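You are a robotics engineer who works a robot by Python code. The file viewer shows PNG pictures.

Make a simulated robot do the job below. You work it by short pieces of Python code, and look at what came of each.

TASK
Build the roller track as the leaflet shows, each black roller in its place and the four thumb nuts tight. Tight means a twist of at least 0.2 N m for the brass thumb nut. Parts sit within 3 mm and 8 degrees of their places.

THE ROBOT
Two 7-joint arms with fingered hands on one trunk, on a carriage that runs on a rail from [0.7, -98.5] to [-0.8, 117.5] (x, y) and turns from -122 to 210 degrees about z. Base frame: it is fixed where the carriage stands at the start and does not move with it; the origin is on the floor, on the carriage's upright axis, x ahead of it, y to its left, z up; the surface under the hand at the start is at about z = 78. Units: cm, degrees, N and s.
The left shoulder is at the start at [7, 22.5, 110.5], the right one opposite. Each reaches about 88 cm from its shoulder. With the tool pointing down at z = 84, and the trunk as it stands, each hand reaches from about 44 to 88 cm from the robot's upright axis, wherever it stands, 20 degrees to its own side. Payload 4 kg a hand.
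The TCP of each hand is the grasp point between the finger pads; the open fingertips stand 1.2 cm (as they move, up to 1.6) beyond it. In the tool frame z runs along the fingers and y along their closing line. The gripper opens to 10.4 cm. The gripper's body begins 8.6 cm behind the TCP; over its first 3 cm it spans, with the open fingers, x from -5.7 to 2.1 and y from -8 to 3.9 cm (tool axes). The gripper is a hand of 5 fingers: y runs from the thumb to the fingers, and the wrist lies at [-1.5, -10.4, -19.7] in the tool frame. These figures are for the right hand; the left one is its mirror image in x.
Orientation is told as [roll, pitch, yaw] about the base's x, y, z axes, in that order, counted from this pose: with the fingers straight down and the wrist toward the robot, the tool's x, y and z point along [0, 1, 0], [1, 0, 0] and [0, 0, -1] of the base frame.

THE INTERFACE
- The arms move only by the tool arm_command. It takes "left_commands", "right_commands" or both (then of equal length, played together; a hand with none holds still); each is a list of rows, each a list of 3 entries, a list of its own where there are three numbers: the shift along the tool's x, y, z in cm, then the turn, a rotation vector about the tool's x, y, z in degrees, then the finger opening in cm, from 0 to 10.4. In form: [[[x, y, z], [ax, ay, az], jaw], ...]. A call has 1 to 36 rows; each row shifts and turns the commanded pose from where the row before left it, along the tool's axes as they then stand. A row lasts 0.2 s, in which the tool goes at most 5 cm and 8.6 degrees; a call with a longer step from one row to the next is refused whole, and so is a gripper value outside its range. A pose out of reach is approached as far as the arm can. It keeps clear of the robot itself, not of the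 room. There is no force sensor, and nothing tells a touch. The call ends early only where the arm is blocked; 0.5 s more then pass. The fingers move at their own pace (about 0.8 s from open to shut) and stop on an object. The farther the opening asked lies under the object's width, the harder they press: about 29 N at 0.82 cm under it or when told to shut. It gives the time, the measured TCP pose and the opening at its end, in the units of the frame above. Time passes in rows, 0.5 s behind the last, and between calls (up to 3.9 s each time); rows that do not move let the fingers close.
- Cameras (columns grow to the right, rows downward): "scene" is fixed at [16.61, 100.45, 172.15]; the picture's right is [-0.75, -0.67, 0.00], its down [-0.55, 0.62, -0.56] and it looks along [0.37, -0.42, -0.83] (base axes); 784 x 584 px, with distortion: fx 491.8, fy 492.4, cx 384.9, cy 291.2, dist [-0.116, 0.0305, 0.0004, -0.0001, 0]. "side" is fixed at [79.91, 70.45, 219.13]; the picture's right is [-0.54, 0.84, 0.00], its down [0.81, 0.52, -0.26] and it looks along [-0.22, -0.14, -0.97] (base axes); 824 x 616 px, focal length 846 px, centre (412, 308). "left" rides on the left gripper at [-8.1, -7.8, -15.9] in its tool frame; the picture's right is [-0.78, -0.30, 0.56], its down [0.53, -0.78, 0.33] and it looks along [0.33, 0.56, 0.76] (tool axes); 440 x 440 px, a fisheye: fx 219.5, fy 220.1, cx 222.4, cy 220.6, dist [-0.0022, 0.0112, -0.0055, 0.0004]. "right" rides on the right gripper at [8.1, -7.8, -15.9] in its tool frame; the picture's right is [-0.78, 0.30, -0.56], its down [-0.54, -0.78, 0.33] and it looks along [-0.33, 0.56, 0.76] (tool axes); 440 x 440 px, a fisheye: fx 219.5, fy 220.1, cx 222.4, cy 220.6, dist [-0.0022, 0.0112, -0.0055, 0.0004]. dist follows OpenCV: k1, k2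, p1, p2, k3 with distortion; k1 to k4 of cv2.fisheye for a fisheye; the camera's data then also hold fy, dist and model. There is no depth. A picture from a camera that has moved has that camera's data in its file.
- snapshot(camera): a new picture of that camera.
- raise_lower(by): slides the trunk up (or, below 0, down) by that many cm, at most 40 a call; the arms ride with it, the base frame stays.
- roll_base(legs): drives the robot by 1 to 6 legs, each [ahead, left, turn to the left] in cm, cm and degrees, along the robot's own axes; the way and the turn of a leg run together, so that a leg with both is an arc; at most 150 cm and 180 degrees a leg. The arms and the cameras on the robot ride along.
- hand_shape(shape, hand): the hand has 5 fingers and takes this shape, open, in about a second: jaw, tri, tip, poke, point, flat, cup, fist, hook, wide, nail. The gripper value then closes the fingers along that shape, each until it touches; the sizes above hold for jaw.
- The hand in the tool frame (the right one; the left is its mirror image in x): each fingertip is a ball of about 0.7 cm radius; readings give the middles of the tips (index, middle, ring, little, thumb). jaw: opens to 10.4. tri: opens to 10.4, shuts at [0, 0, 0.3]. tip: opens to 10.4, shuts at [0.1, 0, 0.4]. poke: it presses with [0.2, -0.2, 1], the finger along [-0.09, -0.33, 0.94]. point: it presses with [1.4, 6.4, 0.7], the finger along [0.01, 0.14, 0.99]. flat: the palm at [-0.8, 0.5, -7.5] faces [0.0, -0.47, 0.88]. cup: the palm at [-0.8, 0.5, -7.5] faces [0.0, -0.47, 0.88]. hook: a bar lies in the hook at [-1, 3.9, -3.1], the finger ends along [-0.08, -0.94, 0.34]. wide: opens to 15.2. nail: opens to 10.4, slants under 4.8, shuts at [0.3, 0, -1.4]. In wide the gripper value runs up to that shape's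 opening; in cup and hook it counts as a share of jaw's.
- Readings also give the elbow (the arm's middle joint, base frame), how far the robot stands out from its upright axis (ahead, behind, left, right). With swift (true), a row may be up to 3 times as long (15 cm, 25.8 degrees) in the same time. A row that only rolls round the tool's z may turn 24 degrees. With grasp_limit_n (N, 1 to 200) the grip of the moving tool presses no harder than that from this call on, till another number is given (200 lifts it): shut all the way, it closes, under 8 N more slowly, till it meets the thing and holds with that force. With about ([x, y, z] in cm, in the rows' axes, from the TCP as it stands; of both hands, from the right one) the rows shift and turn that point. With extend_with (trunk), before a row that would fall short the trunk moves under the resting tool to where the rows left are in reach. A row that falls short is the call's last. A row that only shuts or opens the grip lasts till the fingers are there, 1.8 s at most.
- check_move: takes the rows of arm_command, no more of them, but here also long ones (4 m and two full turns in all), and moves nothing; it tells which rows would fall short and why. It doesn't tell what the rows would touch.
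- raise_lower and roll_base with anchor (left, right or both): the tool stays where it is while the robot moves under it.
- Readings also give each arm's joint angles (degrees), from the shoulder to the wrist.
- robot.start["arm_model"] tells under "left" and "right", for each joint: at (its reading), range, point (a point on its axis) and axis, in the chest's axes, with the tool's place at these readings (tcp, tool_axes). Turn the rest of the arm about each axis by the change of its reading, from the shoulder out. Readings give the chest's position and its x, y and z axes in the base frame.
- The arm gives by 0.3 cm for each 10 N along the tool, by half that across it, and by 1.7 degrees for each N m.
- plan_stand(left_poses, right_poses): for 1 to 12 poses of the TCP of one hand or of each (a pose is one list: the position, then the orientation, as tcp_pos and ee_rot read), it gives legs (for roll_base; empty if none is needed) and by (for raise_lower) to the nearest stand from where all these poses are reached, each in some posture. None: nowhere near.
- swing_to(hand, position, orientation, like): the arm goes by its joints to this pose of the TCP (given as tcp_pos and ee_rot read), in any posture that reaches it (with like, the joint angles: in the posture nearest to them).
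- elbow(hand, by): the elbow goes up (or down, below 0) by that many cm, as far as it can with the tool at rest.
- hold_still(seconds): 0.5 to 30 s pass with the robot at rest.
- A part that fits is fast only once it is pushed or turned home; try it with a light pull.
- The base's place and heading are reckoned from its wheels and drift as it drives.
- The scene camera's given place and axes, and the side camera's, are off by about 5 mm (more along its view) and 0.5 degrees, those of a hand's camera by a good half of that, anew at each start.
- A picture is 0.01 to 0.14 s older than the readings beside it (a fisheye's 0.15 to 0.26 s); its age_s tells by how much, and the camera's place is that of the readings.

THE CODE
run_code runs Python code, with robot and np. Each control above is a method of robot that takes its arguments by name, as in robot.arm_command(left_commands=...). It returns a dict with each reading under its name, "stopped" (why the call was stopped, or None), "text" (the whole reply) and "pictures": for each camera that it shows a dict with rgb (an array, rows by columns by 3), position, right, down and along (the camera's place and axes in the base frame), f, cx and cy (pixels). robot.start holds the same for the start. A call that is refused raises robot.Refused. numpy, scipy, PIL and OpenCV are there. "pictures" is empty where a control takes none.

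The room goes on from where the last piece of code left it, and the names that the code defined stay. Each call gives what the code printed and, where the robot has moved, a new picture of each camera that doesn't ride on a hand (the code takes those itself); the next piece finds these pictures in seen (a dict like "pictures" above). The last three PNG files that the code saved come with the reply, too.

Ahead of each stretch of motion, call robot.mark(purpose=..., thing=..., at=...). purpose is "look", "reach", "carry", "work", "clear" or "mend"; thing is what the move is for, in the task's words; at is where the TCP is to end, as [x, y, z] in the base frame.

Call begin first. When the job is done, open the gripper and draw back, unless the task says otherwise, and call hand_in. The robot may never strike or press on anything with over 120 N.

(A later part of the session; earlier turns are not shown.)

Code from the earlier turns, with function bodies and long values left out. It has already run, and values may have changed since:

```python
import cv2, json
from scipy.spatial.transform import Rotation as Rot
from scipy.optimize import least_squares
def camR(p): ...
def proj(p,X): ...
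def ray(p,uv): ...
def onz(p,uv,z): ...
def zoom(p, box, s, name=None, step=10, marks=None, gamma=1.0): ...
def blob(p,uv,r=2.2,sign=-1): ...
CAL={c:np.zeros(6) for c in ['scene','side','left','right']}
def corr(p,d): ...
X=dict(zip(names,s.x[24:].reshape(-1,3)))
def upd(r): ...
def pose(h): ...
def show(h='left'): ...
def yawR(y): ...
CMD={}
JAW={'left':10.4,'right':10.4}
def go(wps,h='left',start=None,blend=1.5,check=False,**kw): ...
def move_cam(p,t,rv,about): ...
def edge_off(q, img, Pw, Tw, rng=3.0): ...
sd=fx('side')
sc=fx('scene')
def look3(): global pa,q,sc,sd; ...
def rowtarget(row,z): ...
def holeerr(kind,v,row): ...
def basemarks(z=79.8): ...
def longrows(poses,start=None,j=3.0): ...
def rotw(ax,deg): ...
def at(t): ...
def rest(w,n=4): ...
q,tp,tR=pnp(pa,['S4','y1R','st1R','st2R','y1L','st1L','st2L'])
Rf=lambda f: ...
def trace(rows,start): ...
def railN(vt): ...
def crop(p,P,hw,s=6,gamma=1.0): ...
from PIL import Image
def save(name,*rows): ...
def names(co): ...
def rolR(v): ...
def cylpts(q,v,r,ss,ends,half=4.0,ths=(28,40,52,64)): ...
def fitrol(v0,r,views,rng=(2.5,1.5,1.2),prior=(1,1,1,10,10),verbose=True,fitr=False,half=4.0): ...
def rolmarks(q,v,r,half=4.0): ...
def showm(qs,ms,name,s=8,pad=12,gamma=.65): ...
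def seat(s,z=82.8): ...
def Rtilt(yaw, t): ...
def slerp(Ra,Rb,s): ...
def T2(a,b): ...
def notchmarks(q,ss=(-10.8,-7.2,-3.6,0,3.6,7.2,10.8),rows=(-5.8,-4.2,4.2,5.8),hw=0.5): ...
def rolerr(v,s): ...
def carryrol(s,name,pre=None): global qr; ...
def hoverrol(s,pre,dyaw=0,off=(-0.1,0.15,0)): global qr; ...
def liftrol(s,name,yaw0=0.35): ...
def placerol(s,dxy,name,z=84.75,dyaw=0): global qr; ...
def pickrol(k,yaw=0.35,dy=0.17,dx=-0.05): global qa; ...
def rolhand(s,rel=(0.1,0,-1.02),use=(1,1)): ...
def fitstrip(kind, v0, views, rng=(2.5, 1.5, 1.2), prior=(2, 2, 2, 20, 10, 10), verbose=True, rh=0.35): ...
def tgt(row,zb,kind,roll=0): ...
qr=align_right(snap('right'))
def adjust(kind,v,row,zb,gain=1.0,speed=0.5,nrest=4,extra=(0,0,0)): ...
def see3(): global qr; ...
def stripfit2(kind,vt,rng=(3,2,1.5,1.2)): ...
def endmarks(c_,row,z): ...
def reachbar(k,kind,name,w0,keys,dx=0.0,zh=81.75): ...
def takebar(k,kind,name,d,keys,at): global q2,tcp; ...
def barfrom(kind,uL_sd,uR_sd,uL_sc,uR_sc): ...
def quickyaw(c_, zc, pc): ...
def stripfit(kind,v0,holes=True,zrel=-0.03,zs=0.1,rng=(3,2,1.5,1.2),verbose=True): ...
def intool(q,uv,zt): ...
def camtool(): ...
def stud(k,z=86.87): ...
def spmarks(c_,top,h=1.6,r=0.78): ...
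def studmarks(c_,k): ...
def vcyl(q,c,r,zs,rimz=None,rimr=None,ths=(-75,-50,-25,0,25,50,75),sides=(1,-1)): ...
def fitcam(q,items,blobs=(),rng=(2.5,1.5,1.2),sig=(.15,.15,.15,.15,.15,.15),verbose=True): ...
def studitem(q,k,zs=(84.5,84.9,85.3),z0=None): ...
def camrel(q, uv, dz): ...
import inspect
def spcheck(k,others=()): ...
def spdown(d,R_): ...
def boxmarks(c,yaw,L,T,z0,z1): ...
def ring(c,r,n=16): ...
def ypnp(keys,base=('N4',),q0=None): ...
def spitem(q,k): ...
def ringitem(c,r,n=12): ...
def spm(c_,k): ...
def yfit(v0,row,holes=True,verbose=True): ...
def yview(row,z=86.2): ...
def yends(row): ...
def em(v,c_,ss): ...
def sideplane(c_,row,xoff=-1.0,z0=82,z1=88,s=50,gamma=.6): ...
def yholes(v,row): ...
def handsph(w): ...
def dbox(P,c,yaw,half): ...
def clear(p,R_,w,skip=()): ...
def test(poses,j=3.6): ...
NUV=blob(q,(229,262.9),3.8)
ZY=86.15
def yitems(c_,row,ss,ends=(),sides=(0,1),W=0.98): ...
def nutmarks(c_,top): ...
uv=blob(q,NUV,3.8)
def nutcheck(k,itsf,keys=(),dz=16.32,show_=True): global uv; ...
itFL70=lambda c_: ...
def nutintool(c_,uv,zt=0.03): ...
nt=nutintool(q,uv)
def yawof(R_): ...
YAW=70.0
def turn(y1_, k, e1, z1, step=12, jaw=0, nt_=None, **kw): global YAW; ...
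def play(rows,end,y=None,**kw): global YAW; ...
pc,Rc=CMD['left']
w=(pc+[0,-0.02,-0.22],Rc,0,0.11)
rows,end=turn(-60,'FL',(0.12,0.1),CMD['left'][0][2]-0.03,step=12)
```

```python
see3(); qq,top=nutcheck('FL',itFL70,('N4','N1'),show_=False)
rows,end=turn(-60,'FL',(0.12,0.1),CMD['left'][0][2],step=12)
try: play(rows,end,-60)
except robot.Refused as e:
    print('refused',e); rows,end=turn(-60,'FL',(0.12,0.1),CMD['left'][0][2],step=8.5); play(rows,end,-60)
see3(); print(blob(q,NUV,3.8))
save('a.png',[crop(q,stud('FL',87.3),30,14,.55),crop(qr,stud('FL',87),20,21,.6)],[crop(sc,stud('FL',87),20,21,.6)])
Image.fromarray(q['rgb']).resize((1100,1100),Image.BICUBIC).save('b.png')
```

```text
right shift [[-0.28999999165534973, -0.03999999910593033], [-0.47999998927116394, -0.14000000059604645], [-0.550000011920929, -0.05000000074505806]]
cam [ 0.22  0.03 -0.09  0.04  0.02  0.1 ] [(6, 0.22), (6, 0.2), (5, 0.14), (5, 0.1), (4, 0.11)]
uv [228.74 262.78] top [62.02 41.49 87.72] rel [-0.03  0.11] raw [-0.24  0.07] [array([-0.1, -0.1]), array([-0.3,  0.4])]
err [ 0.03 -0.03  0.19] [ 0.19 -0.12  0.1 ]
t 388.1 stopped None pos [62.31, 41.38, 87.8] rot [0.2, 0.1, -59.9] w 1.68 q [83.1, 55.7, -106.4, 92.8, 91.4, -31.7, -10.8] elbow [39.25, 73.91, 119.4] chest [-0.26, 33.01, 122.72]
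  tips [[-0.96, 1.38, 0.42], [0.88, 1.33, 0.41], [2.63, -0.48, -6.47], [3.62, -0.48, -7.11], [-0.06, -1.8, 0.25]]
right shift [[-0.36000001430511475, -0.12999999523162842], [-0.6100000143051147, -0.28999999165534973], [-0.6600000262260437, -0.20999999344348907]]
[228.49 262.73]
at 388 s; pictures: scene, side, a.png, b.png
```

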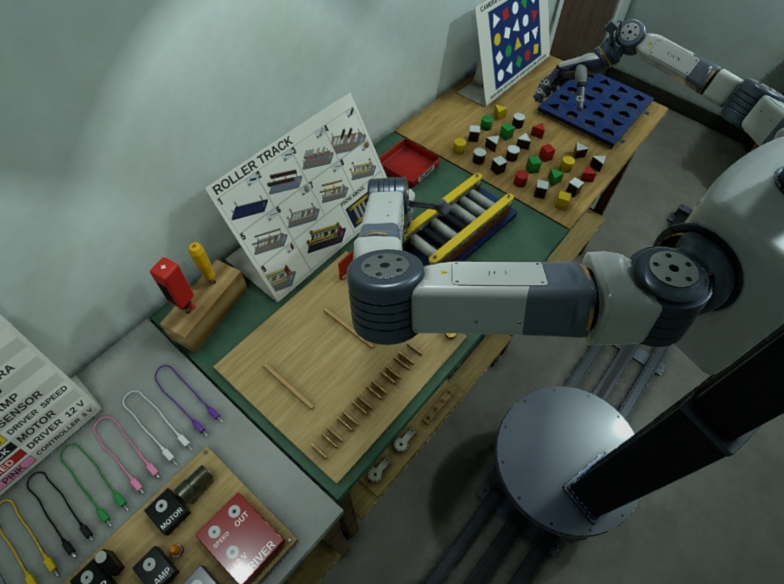

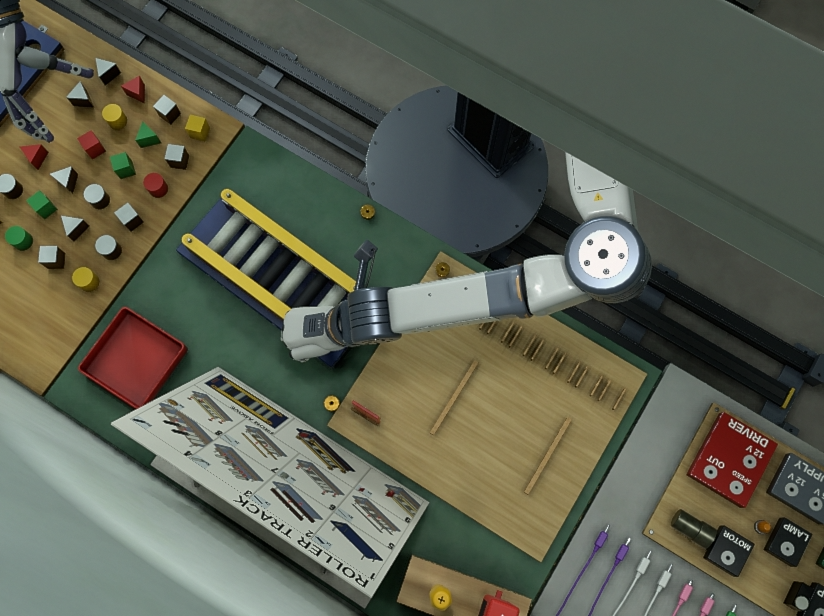

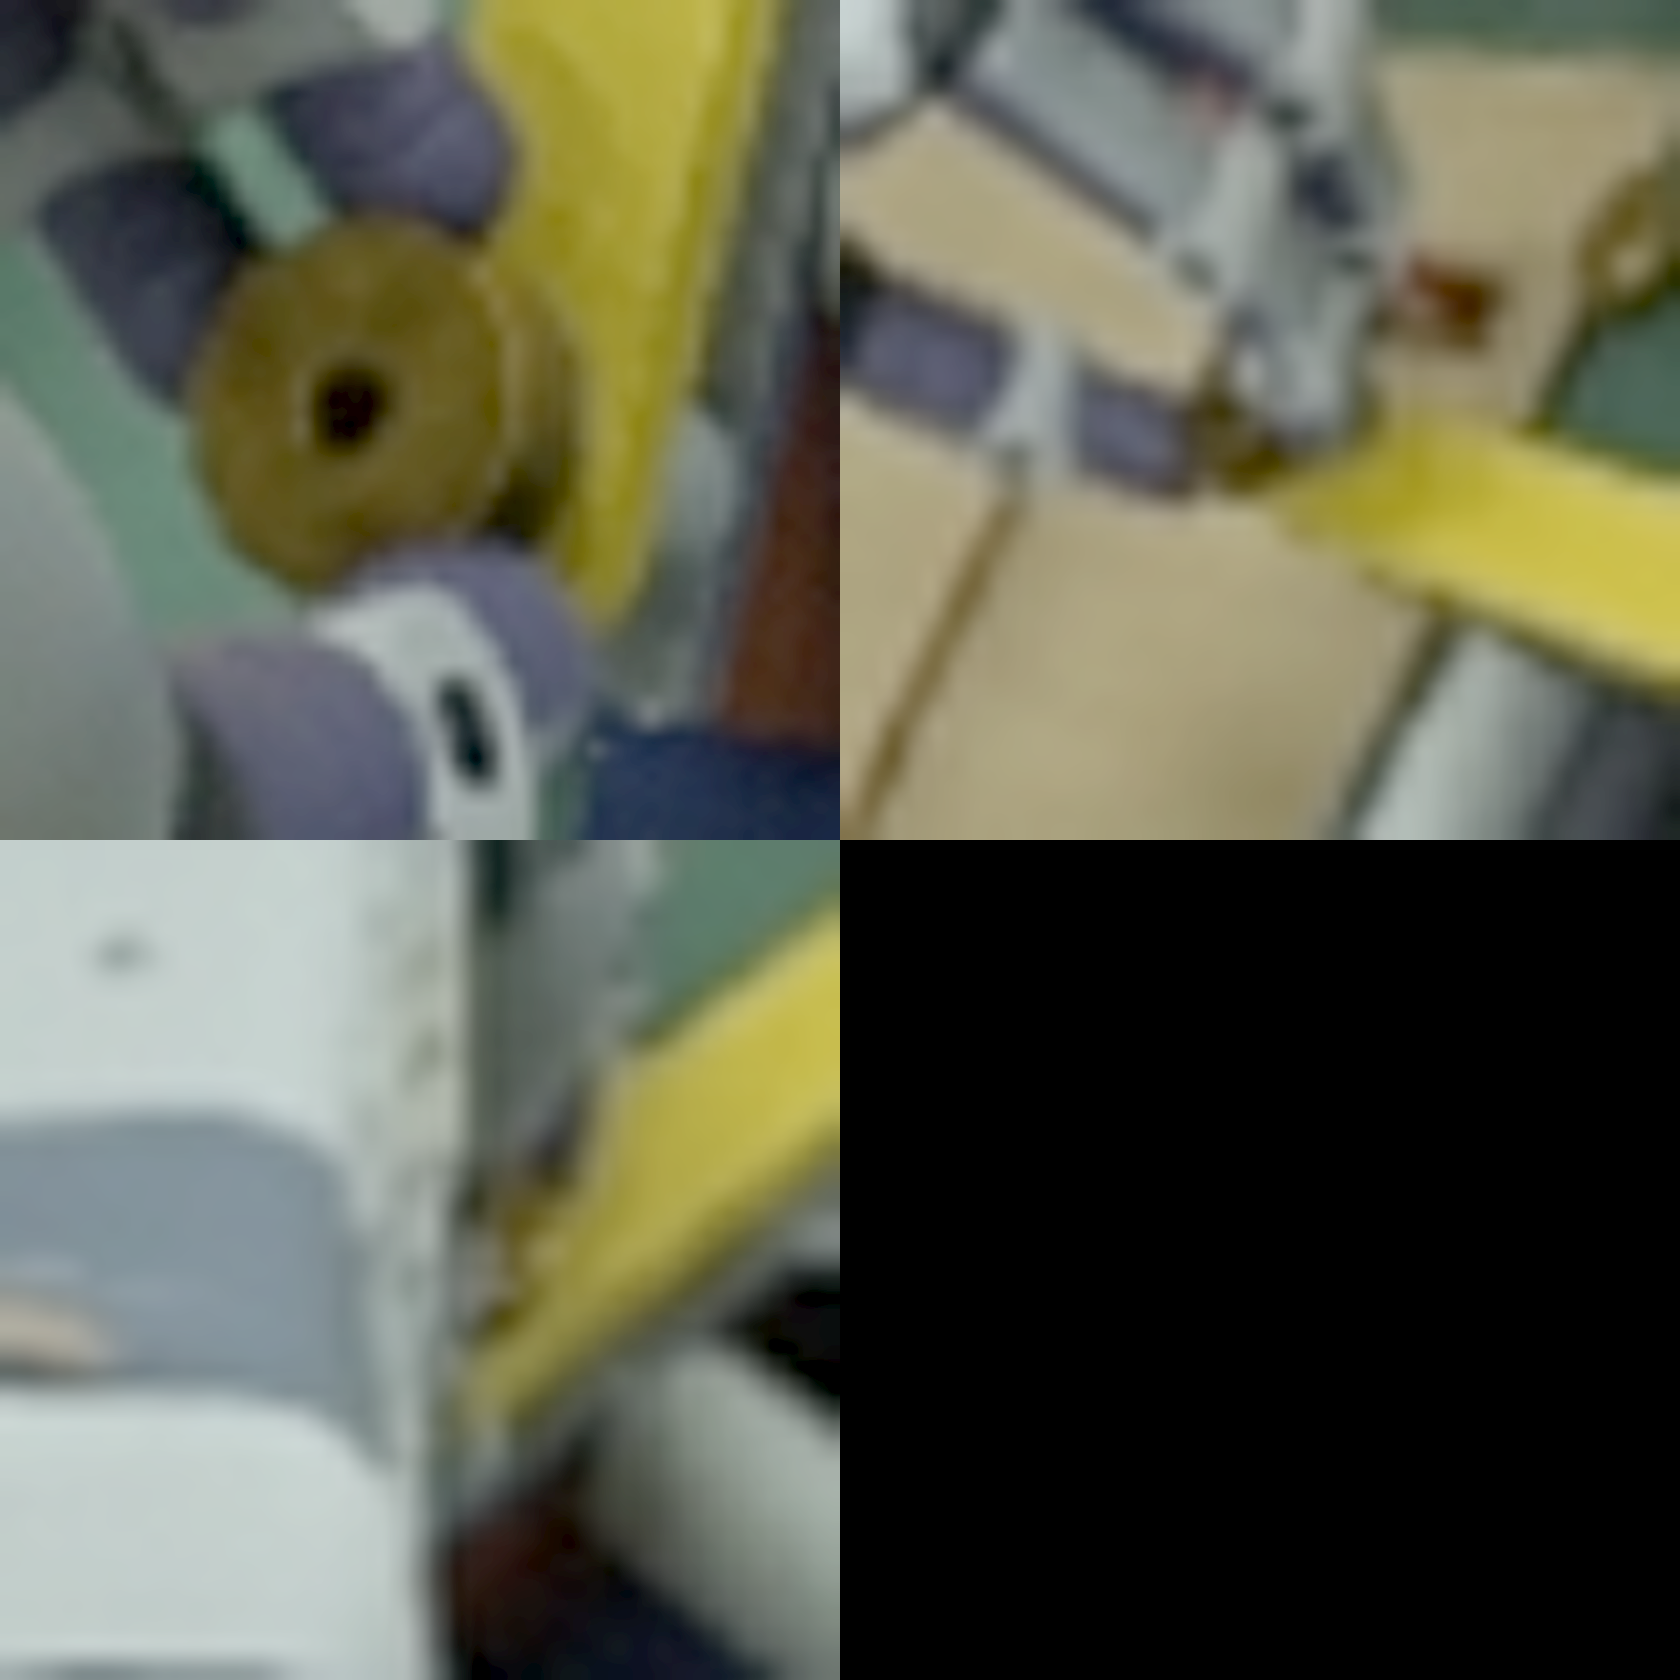

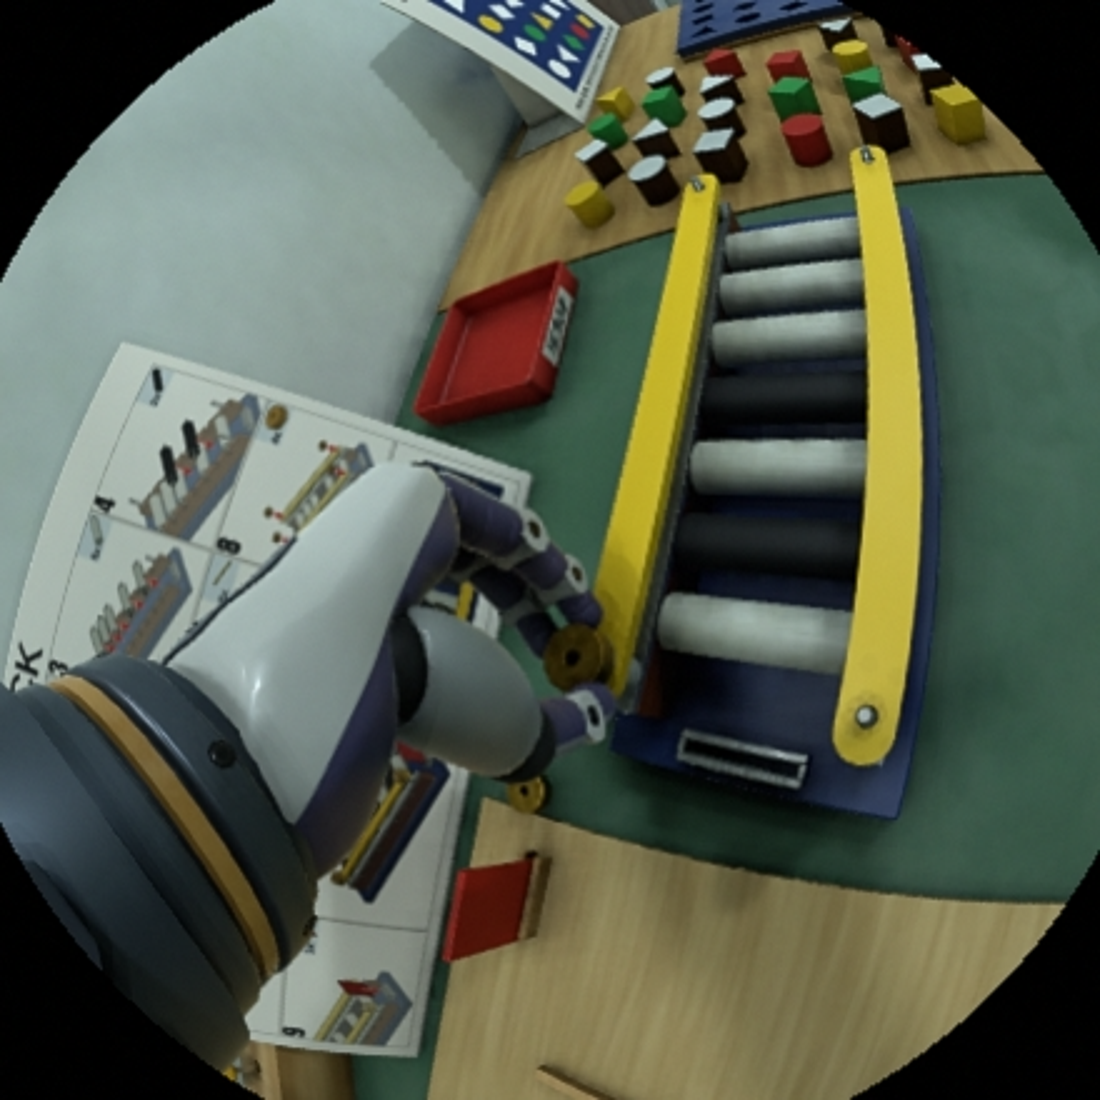

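```python
HM=np.zeros((440,440),np.uint8)
cv2.fillPoly(HM,[np.array([(0,255),(55,255),(110,205),(150,175),(180,178),(225,200),(250,240),(256,270),(252,305),(215,322),(170,318),(150,345),(135,380),(105,440),(0,440)])],1)
yy,xx=np.mgrid[:440,:440]; HM[np.hypot(xx-222,yy-220)>238]=1; HM[:4]=1; HM[-4:]=1; HM[:,:4]=1; HM[:,-4:]=1
DONE=[]
def autoitems(c_):
    out=[]
    for row in 'FN':
        for P,T_ in yitems(c_,row,list(np.arange(-13.5,13.6,1.5)),ends=[(1,[-75,-50,-25,0,25,50,75]),(-1,[-75,-50,-25,0,25,50,75])]):
            u=proj(c_,P); ui=np.round(u).astype(int); ok=(ui>=0).all(1)&(ui<440).all(1)&(np.linalg.norm(P-c_['position'],axis=1)<30)
            ok[ok]&=HM[ui[ok,1],ui[ok,0]]==0
            for k in DONE: ok&=np.linalg.norm(u-proj(c_,stud(k,87)),axis=1)>1.9/np.linalg.norm(stud(k,87)-c_['position'])*220
            if ok.sum()>=2: out.append((P[ok],T_[ok]))
    return out
def nutz(k,uv0=None,show_=False,r=3.8):
    its=autoitems(q); qq=fitcam(q,its,sig=(.2,.2,.15,.2,.2,.25),rng=(3,2,1.3),verbose=False)
    u=blob(q,NUV if uv0 is None else uv0,r); d=ray(qq,u); o=qq['position']; s=stud(k)
    t=((s-o)[:2]@d[:2])/(d[:2]@d[:2]); P=o+t*d
    tcp=qq['position']-pose('left')[1]@(np.array([-8.1,-7.8,-15.9])+(camR(qq)@pose('left')[1]).T@CAL['left'][:3])
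    print('nut z %.2f'%P[2],'cross',(P-s)[:2].round(2),'uv',u.round(1),'rel@16.3',(camrel(qq,u,16.3)-stud(k,0)).round(2),'true tcp-CMD',(tcp-CMD['left'][0]).round(2),[len(a) for a,b in its])
    if show_: zoom(q,(100,40,440,400),3.5,'b.png',step=50,gamma=.65,marks=np.vstack([proj(qq,a) for a,b in its]+[proj(qq,np.array([stud(k_) for k_ in ('NL','FL','NR','FR')]))]))
    return qq,P[2]
qq,z=nutz('FL')
rows,end=turn(-190,'FL',(0.12,0.1),CMD['left'][0][2],step=13)
play(rows,end,-190)
see3(); qq,z=nutz('FL',show_=True)
save('a.png',[crop(q,stud('FL',87.3),30,14,.55),crop(qr,stud('FL',87),20,21,.6)])
```

```text
nut z 88.06 cross [0.08 0.43] uv [228.5 262.7] rel@16.3 [ 0.23  0.4  87.84] true tcp-CMD [-0.06 -0.15  0.27] [12, 10, 15, 15, 7]
err [-0.13 -0.1   0.  ] [-0.26  0.25  0.2 ]
t 390.6 stopped None pos [61.92, 41.35, 87.61] rot [0.3, -0.2, 170.2] w 1.61 q [79.4, 20.0, -99.9, 39.7, 109.9, -107.5, -154.8] elbow [45.92, 54.38, 116.07] chest [-0.34, 32.92, 122.49]
  tips [[-0.96, 1.38, 0.42], [0.8, 1.45, 0.44], [2.63, -0.48, -6.47], [3.62, -0.48, -7.11], [-0.01, -1.8, 0.37]]
right shift [[-0.4000000059604645, -0.07999999821186066], [-0.7099999785423279, -0.25], [-0.8500000238418579, -0.18000000715255737]]
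nut z 87.92 cross [ 0.19 -0.26] uv [227.4 262.9] rel@16.3 [ 0.07 -0.35 87.7 ] true tcp-CMD [ 0.09 -0.28  0.13] [6]
at 391 s; pictures: scene, side, b.png, a.png
```

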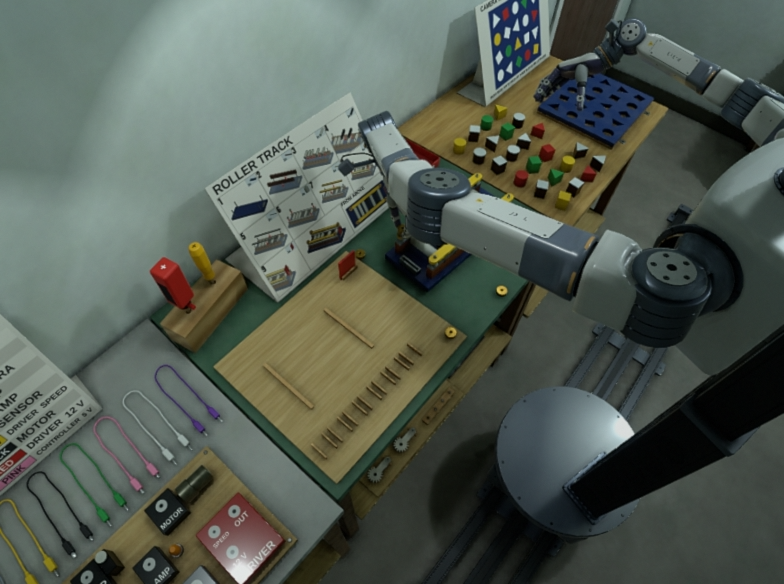

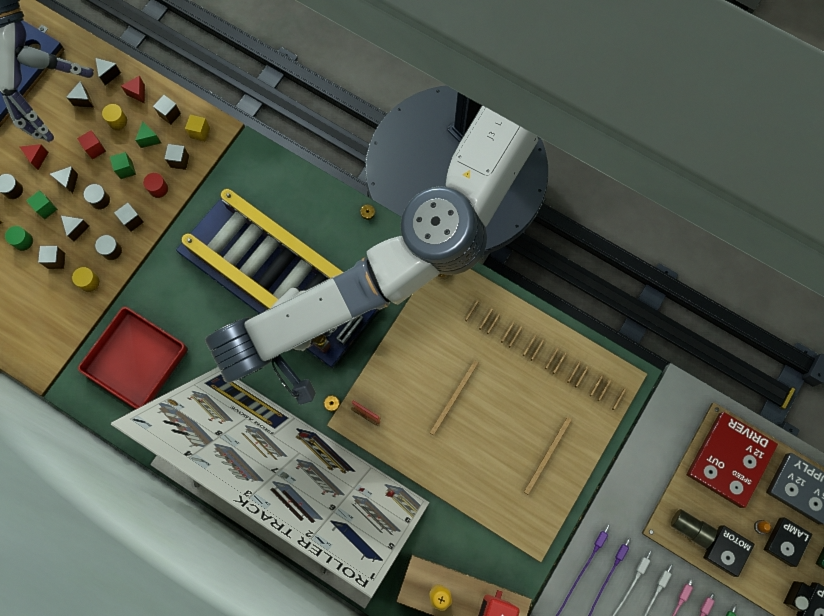

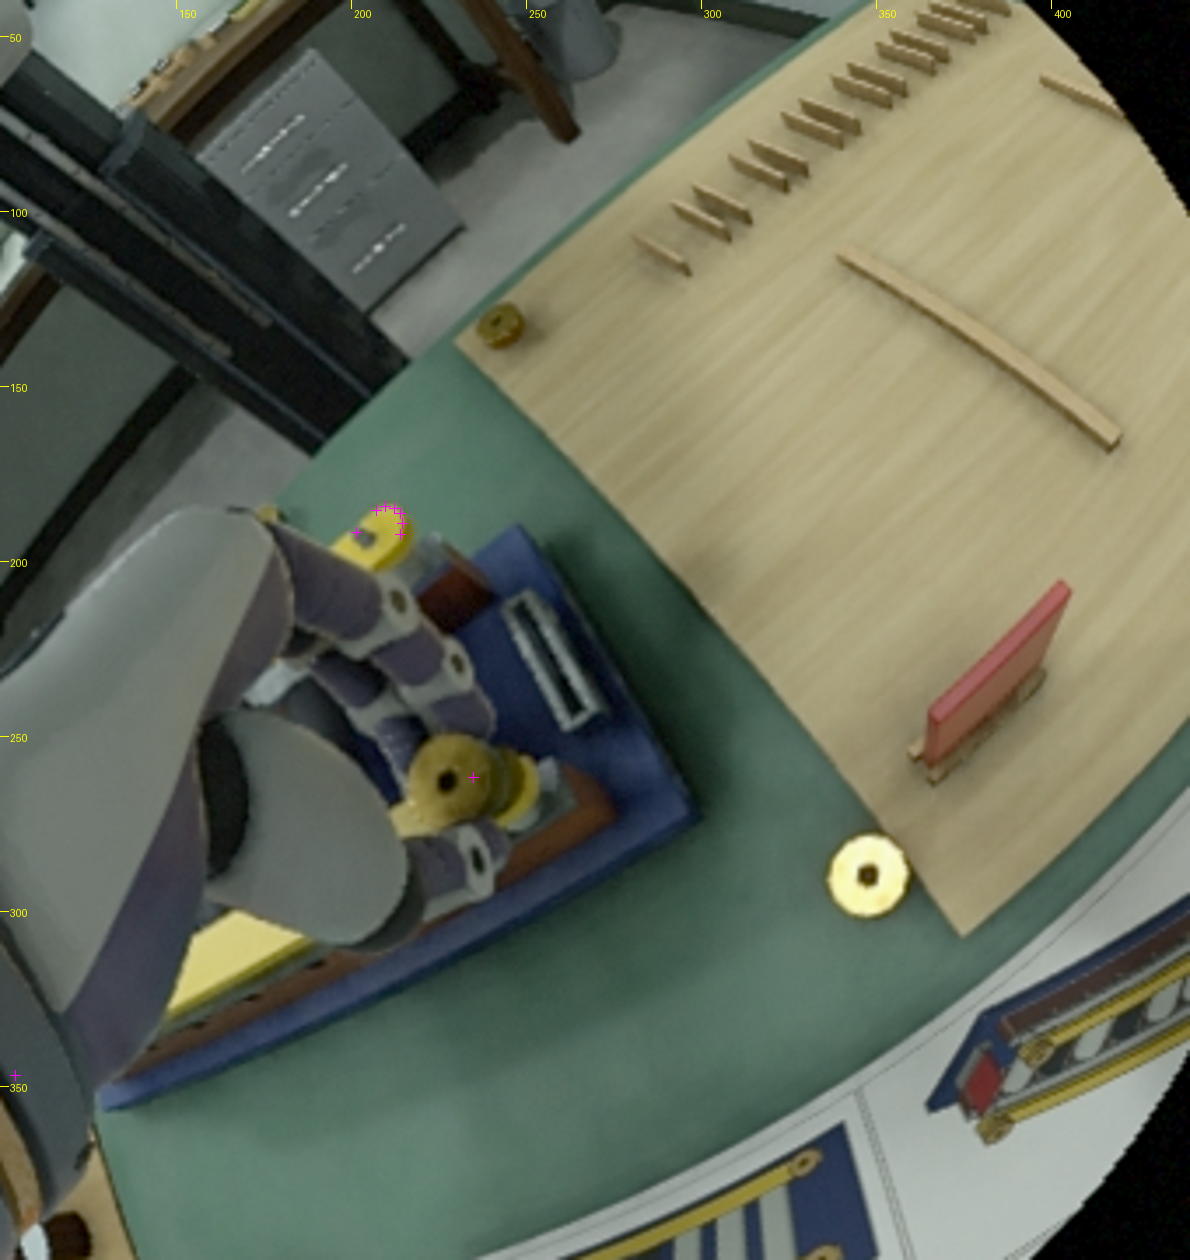

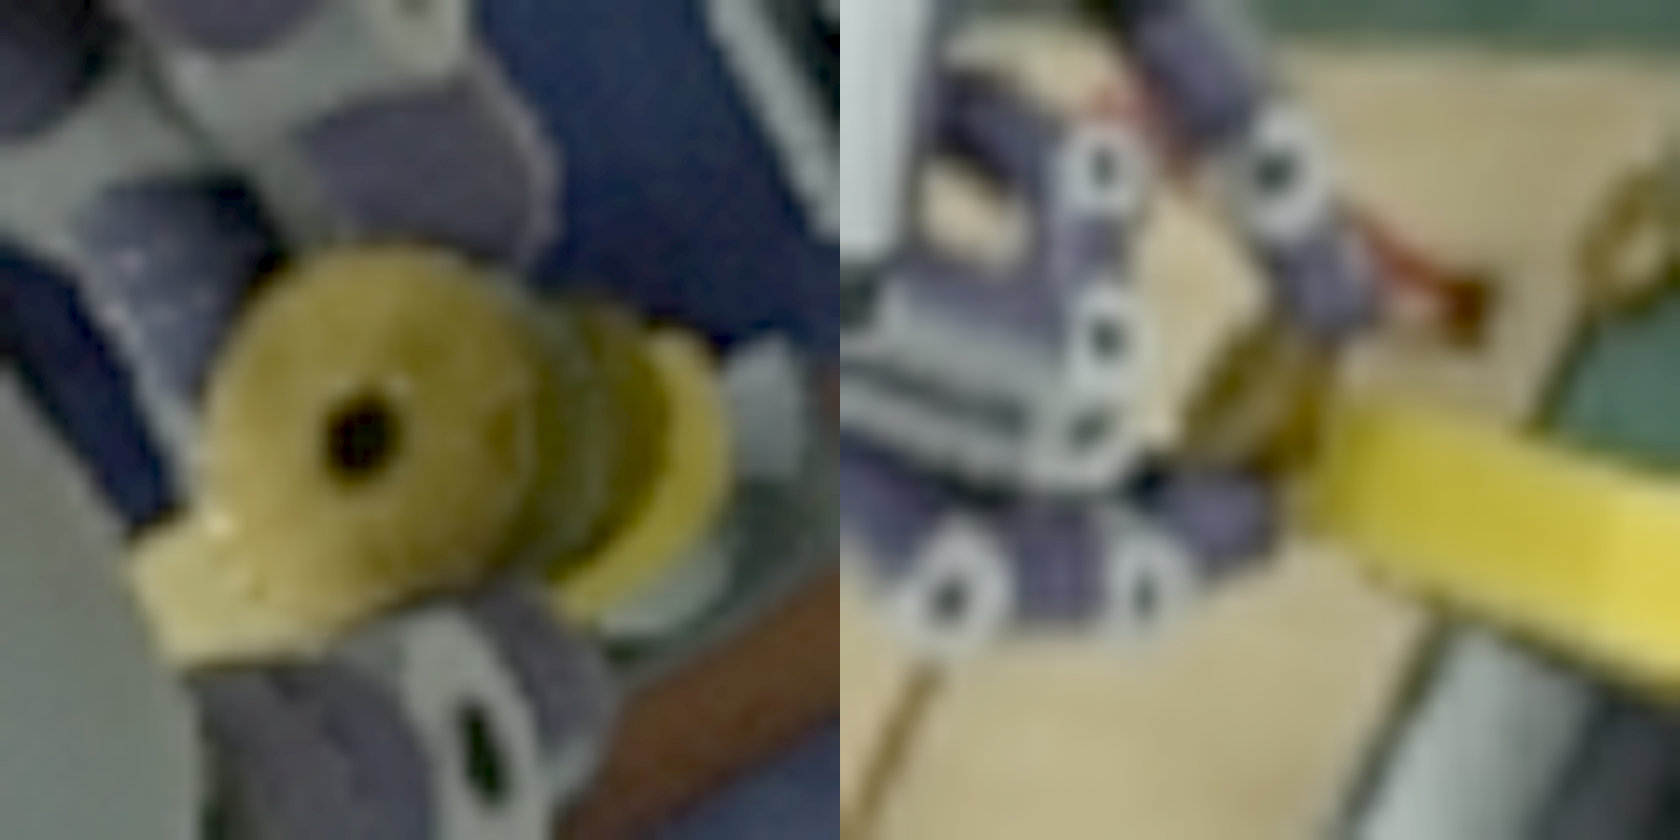

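```python
def basecheck(keys):
    for k in keys:
        u=blob(sd,proj(sd,stud(k)),1.6,sign=1); print(k,(onz(sd,u,86.87)-stud(k))[:2].round(2))
basecheck(['FR','NR'])
for row,ss_ in (('F',[-13,-11,-9,-7,-5,-3]),('N',[-13,-11,-9,-7,-5,-3,0,3,5])):
    v=fitstrip('yellow',tgt(row,ZY-.6,'yellow'),[(sd,(),(),ss_,(-1,))],prior=(2,2,.01,.1,.05,10),rng=(4,2,1.5)); print(holeerr('yellow',v,row))
save('a.png',[crop(sd,stud(k,86.2),12,20,.8) for k in ('FR','NR','FL')])
```

```text
FR [-0.03 -0.11]
NR [-0.38 -0.34]
bar [60.98 27.9  86.15 -0.   -0.   -4.37] holes [] [{'a': (6, 0.05), 'b': (6, 0.0), 'end': (5, 0.01)}]
{'L': array([-0.04, -0.02, 85.55]), 'R': array([-0.04, -0.02, 85.55])}
bar [50.94 28.68 86.15  0.    0.   -4.34] holes [] [{'a': (9, -0.14), 'b': (8, 0.21), 'end': (5, 0.0)}]
{'L': array([-0.12, -0.  , 85.55]), 'R': array([-0.1 , -0.01, 85.55])}
at 391 s; pictures: a.png
```

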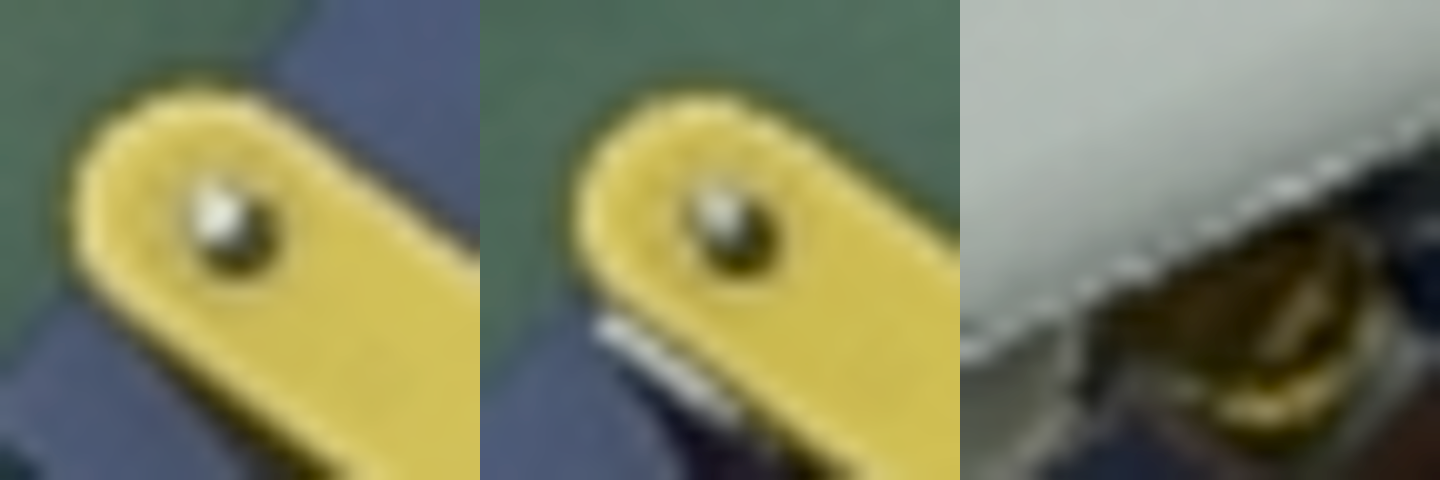

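```python
def fitcam2(c_,items,blobs=(),rng=(3,2,1.3),sig=(.15,.15,.12,.25,.25,.25),se=.4):
    tcp=pose('left')[0]; v=np.zeros(6); img=c_['rgb'].astype(np.float32)
    rob=lambda r: np.sign(r)*np.sqrt(2*np.log1p(r*r/2))
    if blobs:
        v=least_squares(lambda v: np.concatenate([rob((proj(move_cam(c_,v[:3],v[3:],tcp),P)-u)/.3) for P,u in blobs]+[v/sig]),v).x
    for rg in rng:
        qq=move_cam(c_,v[:3],v[3:],tcp); obs=[]
        for P,Tn in items:
            u,n,ok=edge_off(qq,img,P,Tn,rg); obs.append((P[ok],u[ok],n[ok]))
        def res(v):
            qq=move_cam(c_,v[:3],v[3:],tcp); return np.concatenate([rob(((proj(qq,P)-u)*n).sum(1)/se) for P,u,n in obs if len(P)]+[rob((proj(qq,P)-u)/.3) for P,u in blobs]+[v/sig])
        v=least_squares(res,v).x
    qq=move_cam(c_,v[:3],v[3:],tcp)
    print('cam',v.round(2),[(len(P),round(float(np.median(abs(((proj(qq,P)-u)*n).sum(1)))),2)) for P,u,n in obs if len(P)],[(proj(qq,P)-u).round(1).tolist() for P,u in blobs]); return qq
def nutblobs(c_):
    out=[]
    for k in ('N1','N2','N4'):
        if k in X:
            u=proj(c_,X[k]); ui=np.round(u).astype(int)
            if (ui>=0).all() and (ui<440).all() and HM[ui[1],ui[0]]==0:
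                r=max(2.0,.26/np.linalg.norm(X[k]-c_['position'])*220+1); out.append((X[k],blob(c_,blob(c_,u,r+1.2),r)))
    return out
def nutz(k,uv0=None,show_=False,r=3.8,extra=()):
    its=autoitems(q)+list(extra); qq=fitcam2(q,its,nutblobs(q))
    u=blob(q,NUV if uv0 is None else uv0,r); d=ray(qq,u); o=qq['position']; s=stud(k)
    t=((s-o)[:2]@d[:2])/(d[:2]@d[:2]); P=o+t*d
    print('nut z %.2f'%P[2],'cross',(P-s)[:2].round(2),'uv',u.round(1),'rel@16.3',(camrel(qq,u,16.3)-stud(k,0)).round(2))
    if show_: zoom(q,(190,160,300,310),9,'b.png',step=20,gamma=.65,marks=np.vstack([proj(qq,a) for a,b in its]+[proj(qq,np.array([stud(k_) for k_ in ('NL','FL','NR','FR')]))]))
    return qq,P[2]
qq,z=nutz('FL',show_=True,extra=yitems(q,'F',[],ends=[(1,[-40,-20,0,20,40,60])]))
```

```text
cam [0.19 0.02 0.04 0.   0.02 0.55] [(6, 0.11), (3, 0.07)] [[-2.2, 0.7], [0.2, -4.8]]
nut z 87.73 cross [ 0.18 -0.23] uv [227.4 262.9] rel@16.3 [ 0.2  -0.22 87.77]
at 391 s; pictures: b.png
```

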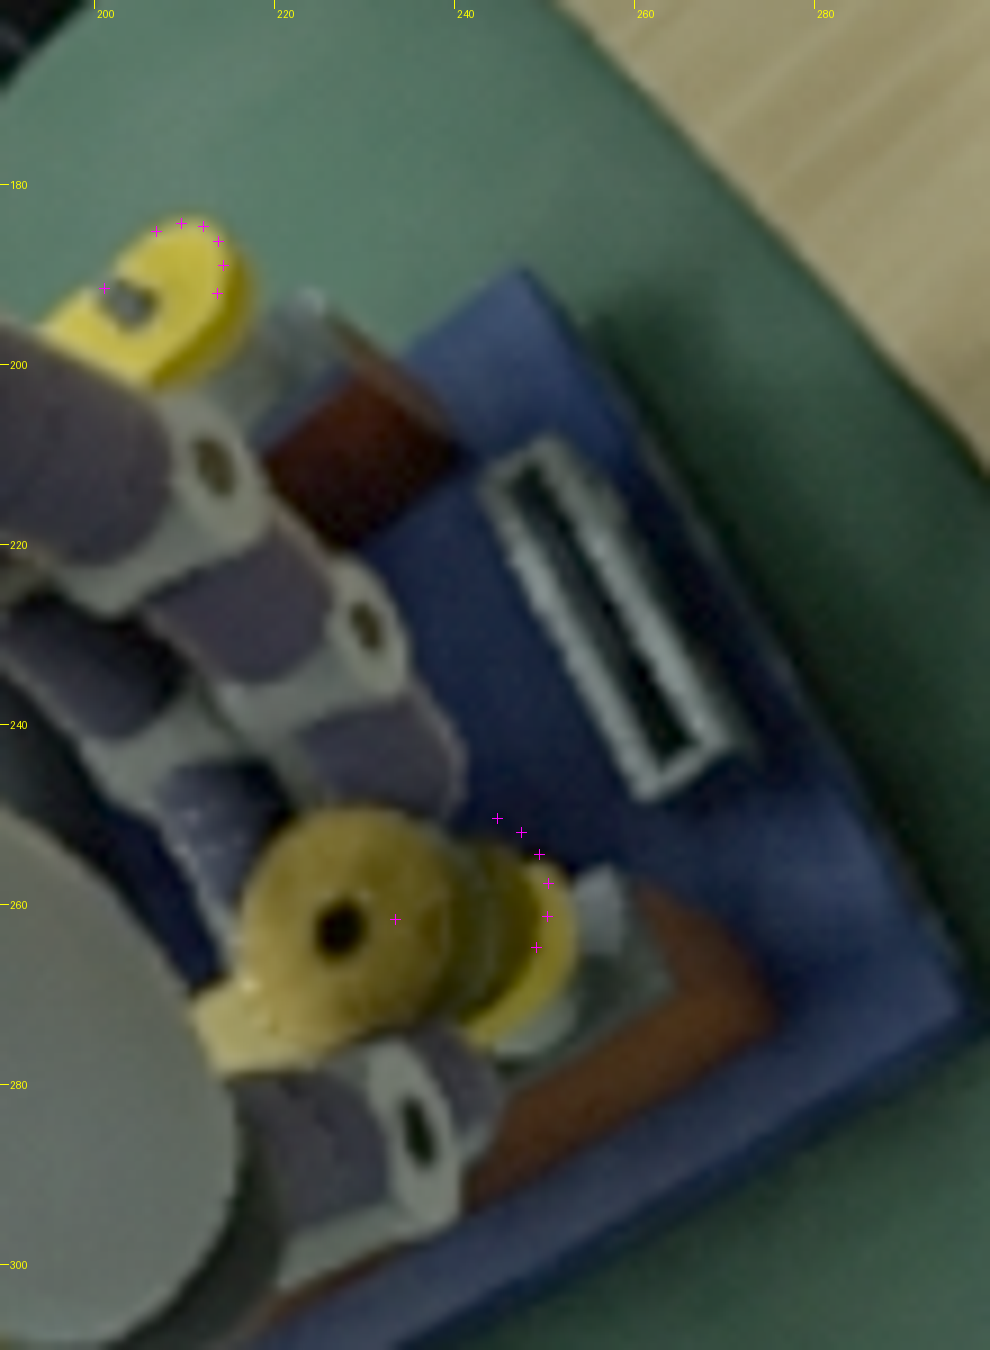

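```python
def nutblobs(c_,rng=7):
    out=[]
    for k in ('N1','N2','N4'):
        if k in X:
            u=proj(c_,X[k]); ui=np.round(u).astype(int)
            if (ui>=10).all() and (ui<430).all() and HM[ui[1],ui[0]]==0:
                r=max(2.0,.26/np.linalg.norm(X[k]-c_['position'])*220+1)
                g=cv2.cvtColor(c_['rgb'],cv2.COLOR_RGB2GRAY).astype(np.float32); D=cv2.GaussianBlur(g,(0,0),r*1.1)-cv2.GaussianBlur(g,(0,0),r*.45)
                w_=D[ui[1]-rng:ui[1]+rng+1,ui[0]-rng:ui[0]+rng+1]; j=np.unravel_index(w_.argmax(),w_.shape)
                out.append((X[k],blob(c_,(ui[0]-rng+j[1],ui[1]-rng+j[0]),r)))
    return out
def nutz(k,uv0=None,show_=False,r=3.8,extra=(),blobs=True):
    its=autoitems(q)+list(extra); qq=fitcam2(q,its,nutblobs(q) if blobs else (),sig=(.15,.15,.12,.25,.25,1.5))
    u=blob(q,NUV if uv0 is None else uv0,r); d=ray(qq,u); o=qq['position']; s=stud(k)
    t=((s-o)[:2]@d[:2])/(d[:2]@d[:2]); P=o+t*d
    print('nut z %.2f'%P[2],'cross',(P-s)[:2].round(2),'uv',u.round(1),'rel@16.3',(camrel(qq,u,16.3)-stud(k,0)).round(2))
    if show_: zoom(q,(190,160,300,310),9,'b.png',step=20,gamma=.65,marks=np.vstack([proj(qq,a) for a,b in its]+[proj(qq,np.array([stud(k_) for k_ in ('NL','FL','NR','FR')]))]))
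    return qq,P[2]
qq,z=nutz('FL',show_=True,extra=yitems(q,'F',[],ends=[(1,[-40,-20,0,20,40,60])]))
```

```text
cam [-0.04  0.18 -0.16 -0.02  0.09  1.89] [(6, 0.08), (6, 0.09)] [[-2.8, -6.0], [-0.1, -0.1]]
nut z 87.65 cross [ 0.02 -0.03] uv [227.4 262.9] rel@16.3 [-0.03 -0.07 87.55]
at 391 s; pictures: b.png
```

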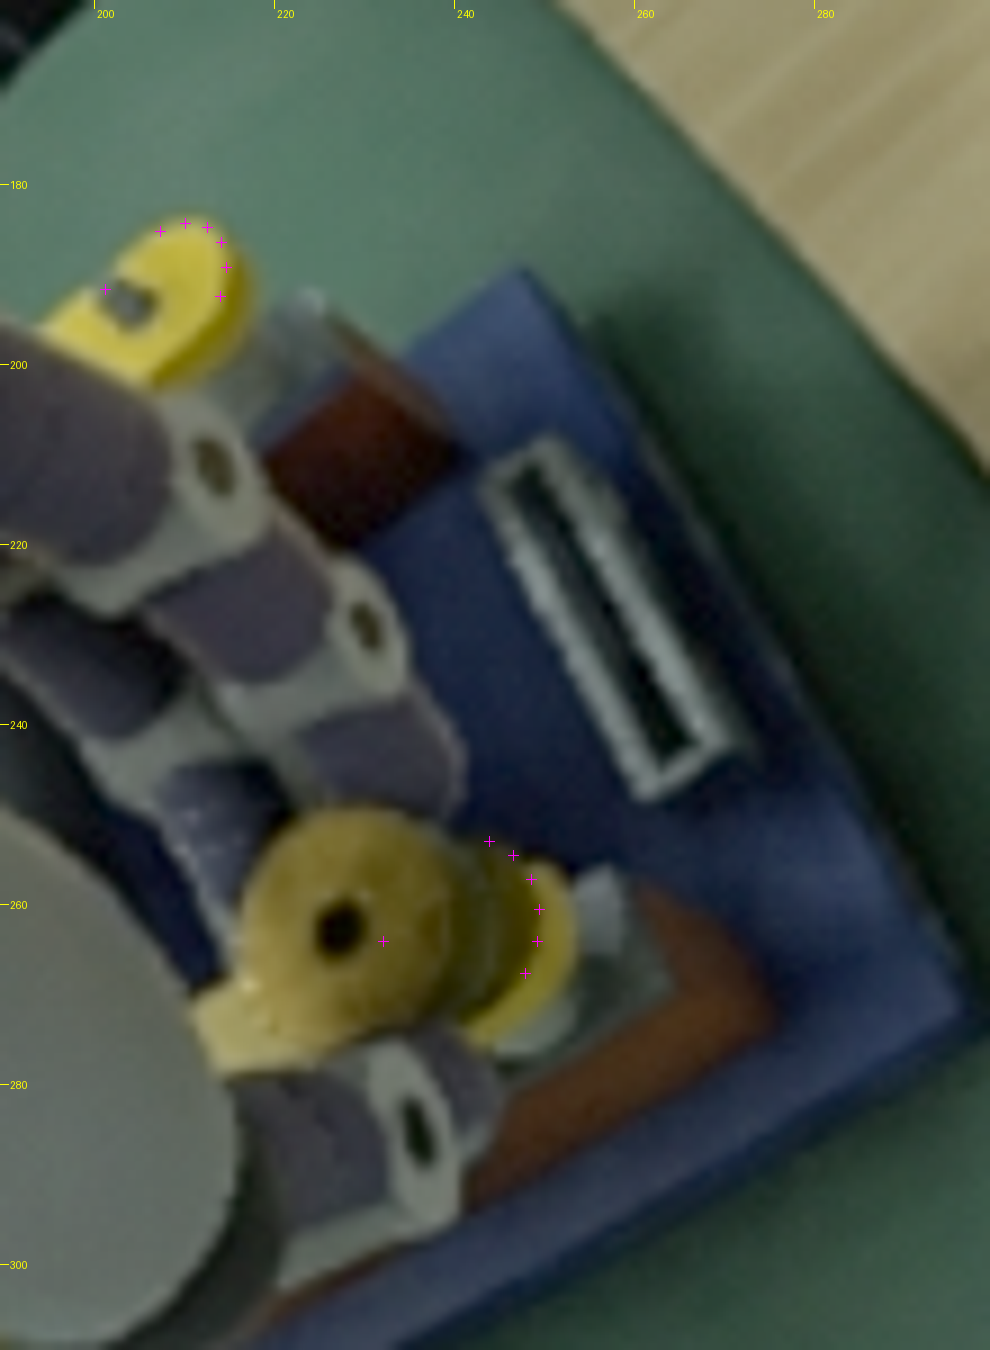

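```python
def mkrows(poses):
    p,R_=CMD['left']; rows=[]
    for pn,Rn,j in poses:
        rows.append([(R_.T@(pn-p)).tolist(),np.degrees(Rot.from_matrix(R_.T@Rn).as_rotvec()).tolist(),j]); p,R_=pn,Rn
    return rows,(p,R_)
def npose(k,y,z,E):
    e=[np.interp(y,E[0],E[i]) for i in (1,2)]
    return stud(k,z)-yawR(y)@[nt[0],nt[1],0]+[e[0],e[1],0],yawR(y)
def back(k,E,ytop,z,jo=4.0,lift=0.3,step=23):
    p0,R0_=CMD['left']; n=int(np.ceil((ytop-YAW)/step)); P=[(p0,R0_,jo)]
    for i in range(1,n+1):
        y=YAW+(ytop-YAW)*i/n; f=min(1,i/1.5,(n-i)/1.5); P.append(npose(k,y,z+lift*f,E)+(jo,))
    P.append(npose(k,ytop,z,E)+(jo,)); rows,end=mkrows(P); play(rows,end,ytop)
def fwd(k,E,ybot,z,dz,force=10,step=13,nrest=1):
    p0,R0_=CMD['left']; n=int(np.ceil((YAW-ybot)/step)); P=[(p0,R0_,0)]
    for i in range(1,n+1): P.append(npose(k,YAW+(ybot-YAW)*i/n,z-dz*i/n,E)+(0,))
    P+= [P[-1]]*nrest
    rows,end=mkrows(P); play(rows,end,ybot,grasp_limit_n=force)
EFL=([-190,-60,80],[0.0,0.1,-0.12],[0.0,0.08,-0.02])
back('FL',EFL,80,87.55)
look3(); qq,z=nutz('FL',uv0=(228.5,262.5))
save('a.png',[crop(q,stud('FL',87.3),35,14,.55)])
```

```text
Traceback (most recent call last):
  File "code220", line 21, in <module>
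    back('FL',EFL,80,87.55)
    ~~~~^^^^^^^^^^^^^^^^^^^
  File "code220", line 14, in back
    P.append(npose(k,ytop,z,E)+(jo,)); rows,end=mkrows(P); play(rows,end,ytop)
                                                           ~~~~^^^^^^^^^^^^^^^
  File "code214", line 20, in play
    r=upd(robot.arm_command(left_commands=rows,**kw)); CMD['left']=end; JAW['left']=rows[-1][2]
          ~~~~~~~~~~~~~~~~~^^^^^^^^^^^^^^^^^^^^^^^^^
Refused: row 2 steps farther than a row can; nothing moved
at 391 s; pictures: scene, side
```

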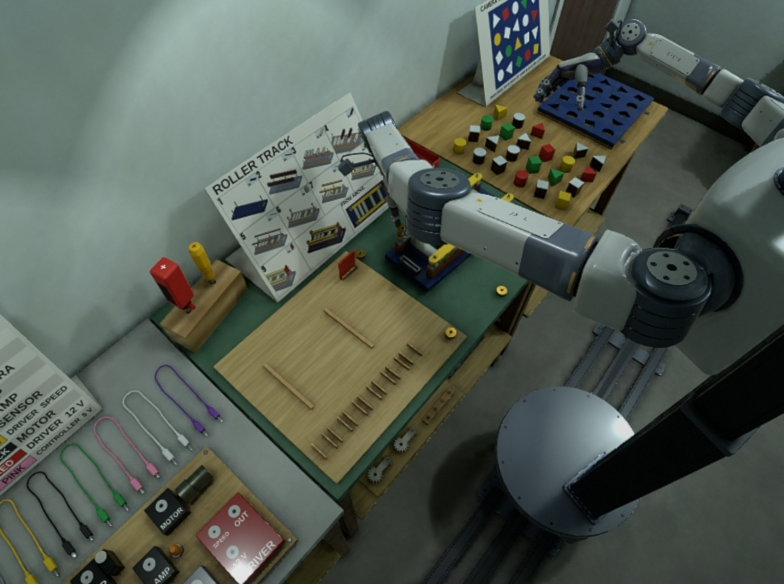

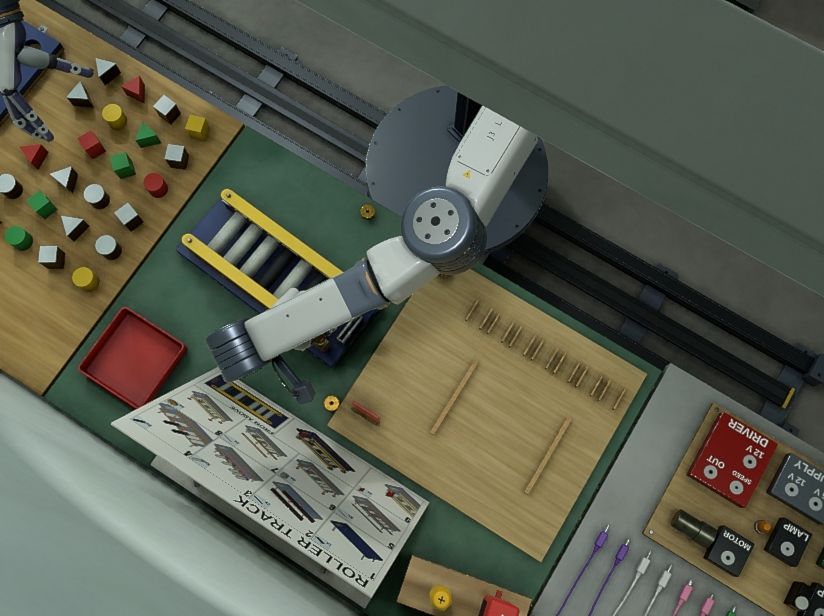

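```python
def back(k,E,ytop,z,jo=4.0,lift=0.3,step=22):
    p0,R0_=CMD['left']; y0=YAW+8; y1_=ytop-8; n=int(np.ceil((y1_-y0)/step)); P=[(p0,R0_,jo),npose(k,y0,z+lift,E)+(jo,)]
    for i in range(1,n+1): P.append(npose(k,y0+(y1_-y0)*i/n,z+lift,E)+(jo,))
    P+=[npose(k,ytop,z,E)+(jo,)]*2; rows,end=mkrows(P); play(rows,end,ytop)
back('FL',EFL,80,87.55)
look3(); qq,z=nutz('FL',uv0=(228.5,262.5))
save('a.png',[crop(q,stud('FL',87.3),35,14,.55)])
```

```text
err [-0.14  0.07 -0.02] [-0.13 -0.18  0.2 ]
t 395.4 stopped None pos [61.75, 41.56, 87.53] rot [-0.2, 0.1, 80.2] w 3.98 q [78.8, 28.8, -98.8, 80.2, 63.1, -106.1, 148.3] elbow [45.29, 59.31, 116.09] chest [-0.25, 33.01, 122.34]
  tips [[-0.87, 2.69, 0.42], [0.85, 2.64, 0.36], [2.51, -0.71, -5.69], [3.64, -0.85, -6.18], [-0.05, -2.87, 0.27]]
cam [ 0.05  0.03 -0.12  0.04  0.03  0.04] [(9, 0.24), (10, 0.13), (9, 0.14), (10, 0.13)] [[-7.1, 3.6], [-0.1, 0.0]]
nut z 87.76 cross [0.01 0.01] uv [227.8 262.6] rel@16.3 [-0.14  0.21 87.39]
at 395 s; pictures: scene, side, a.png
```

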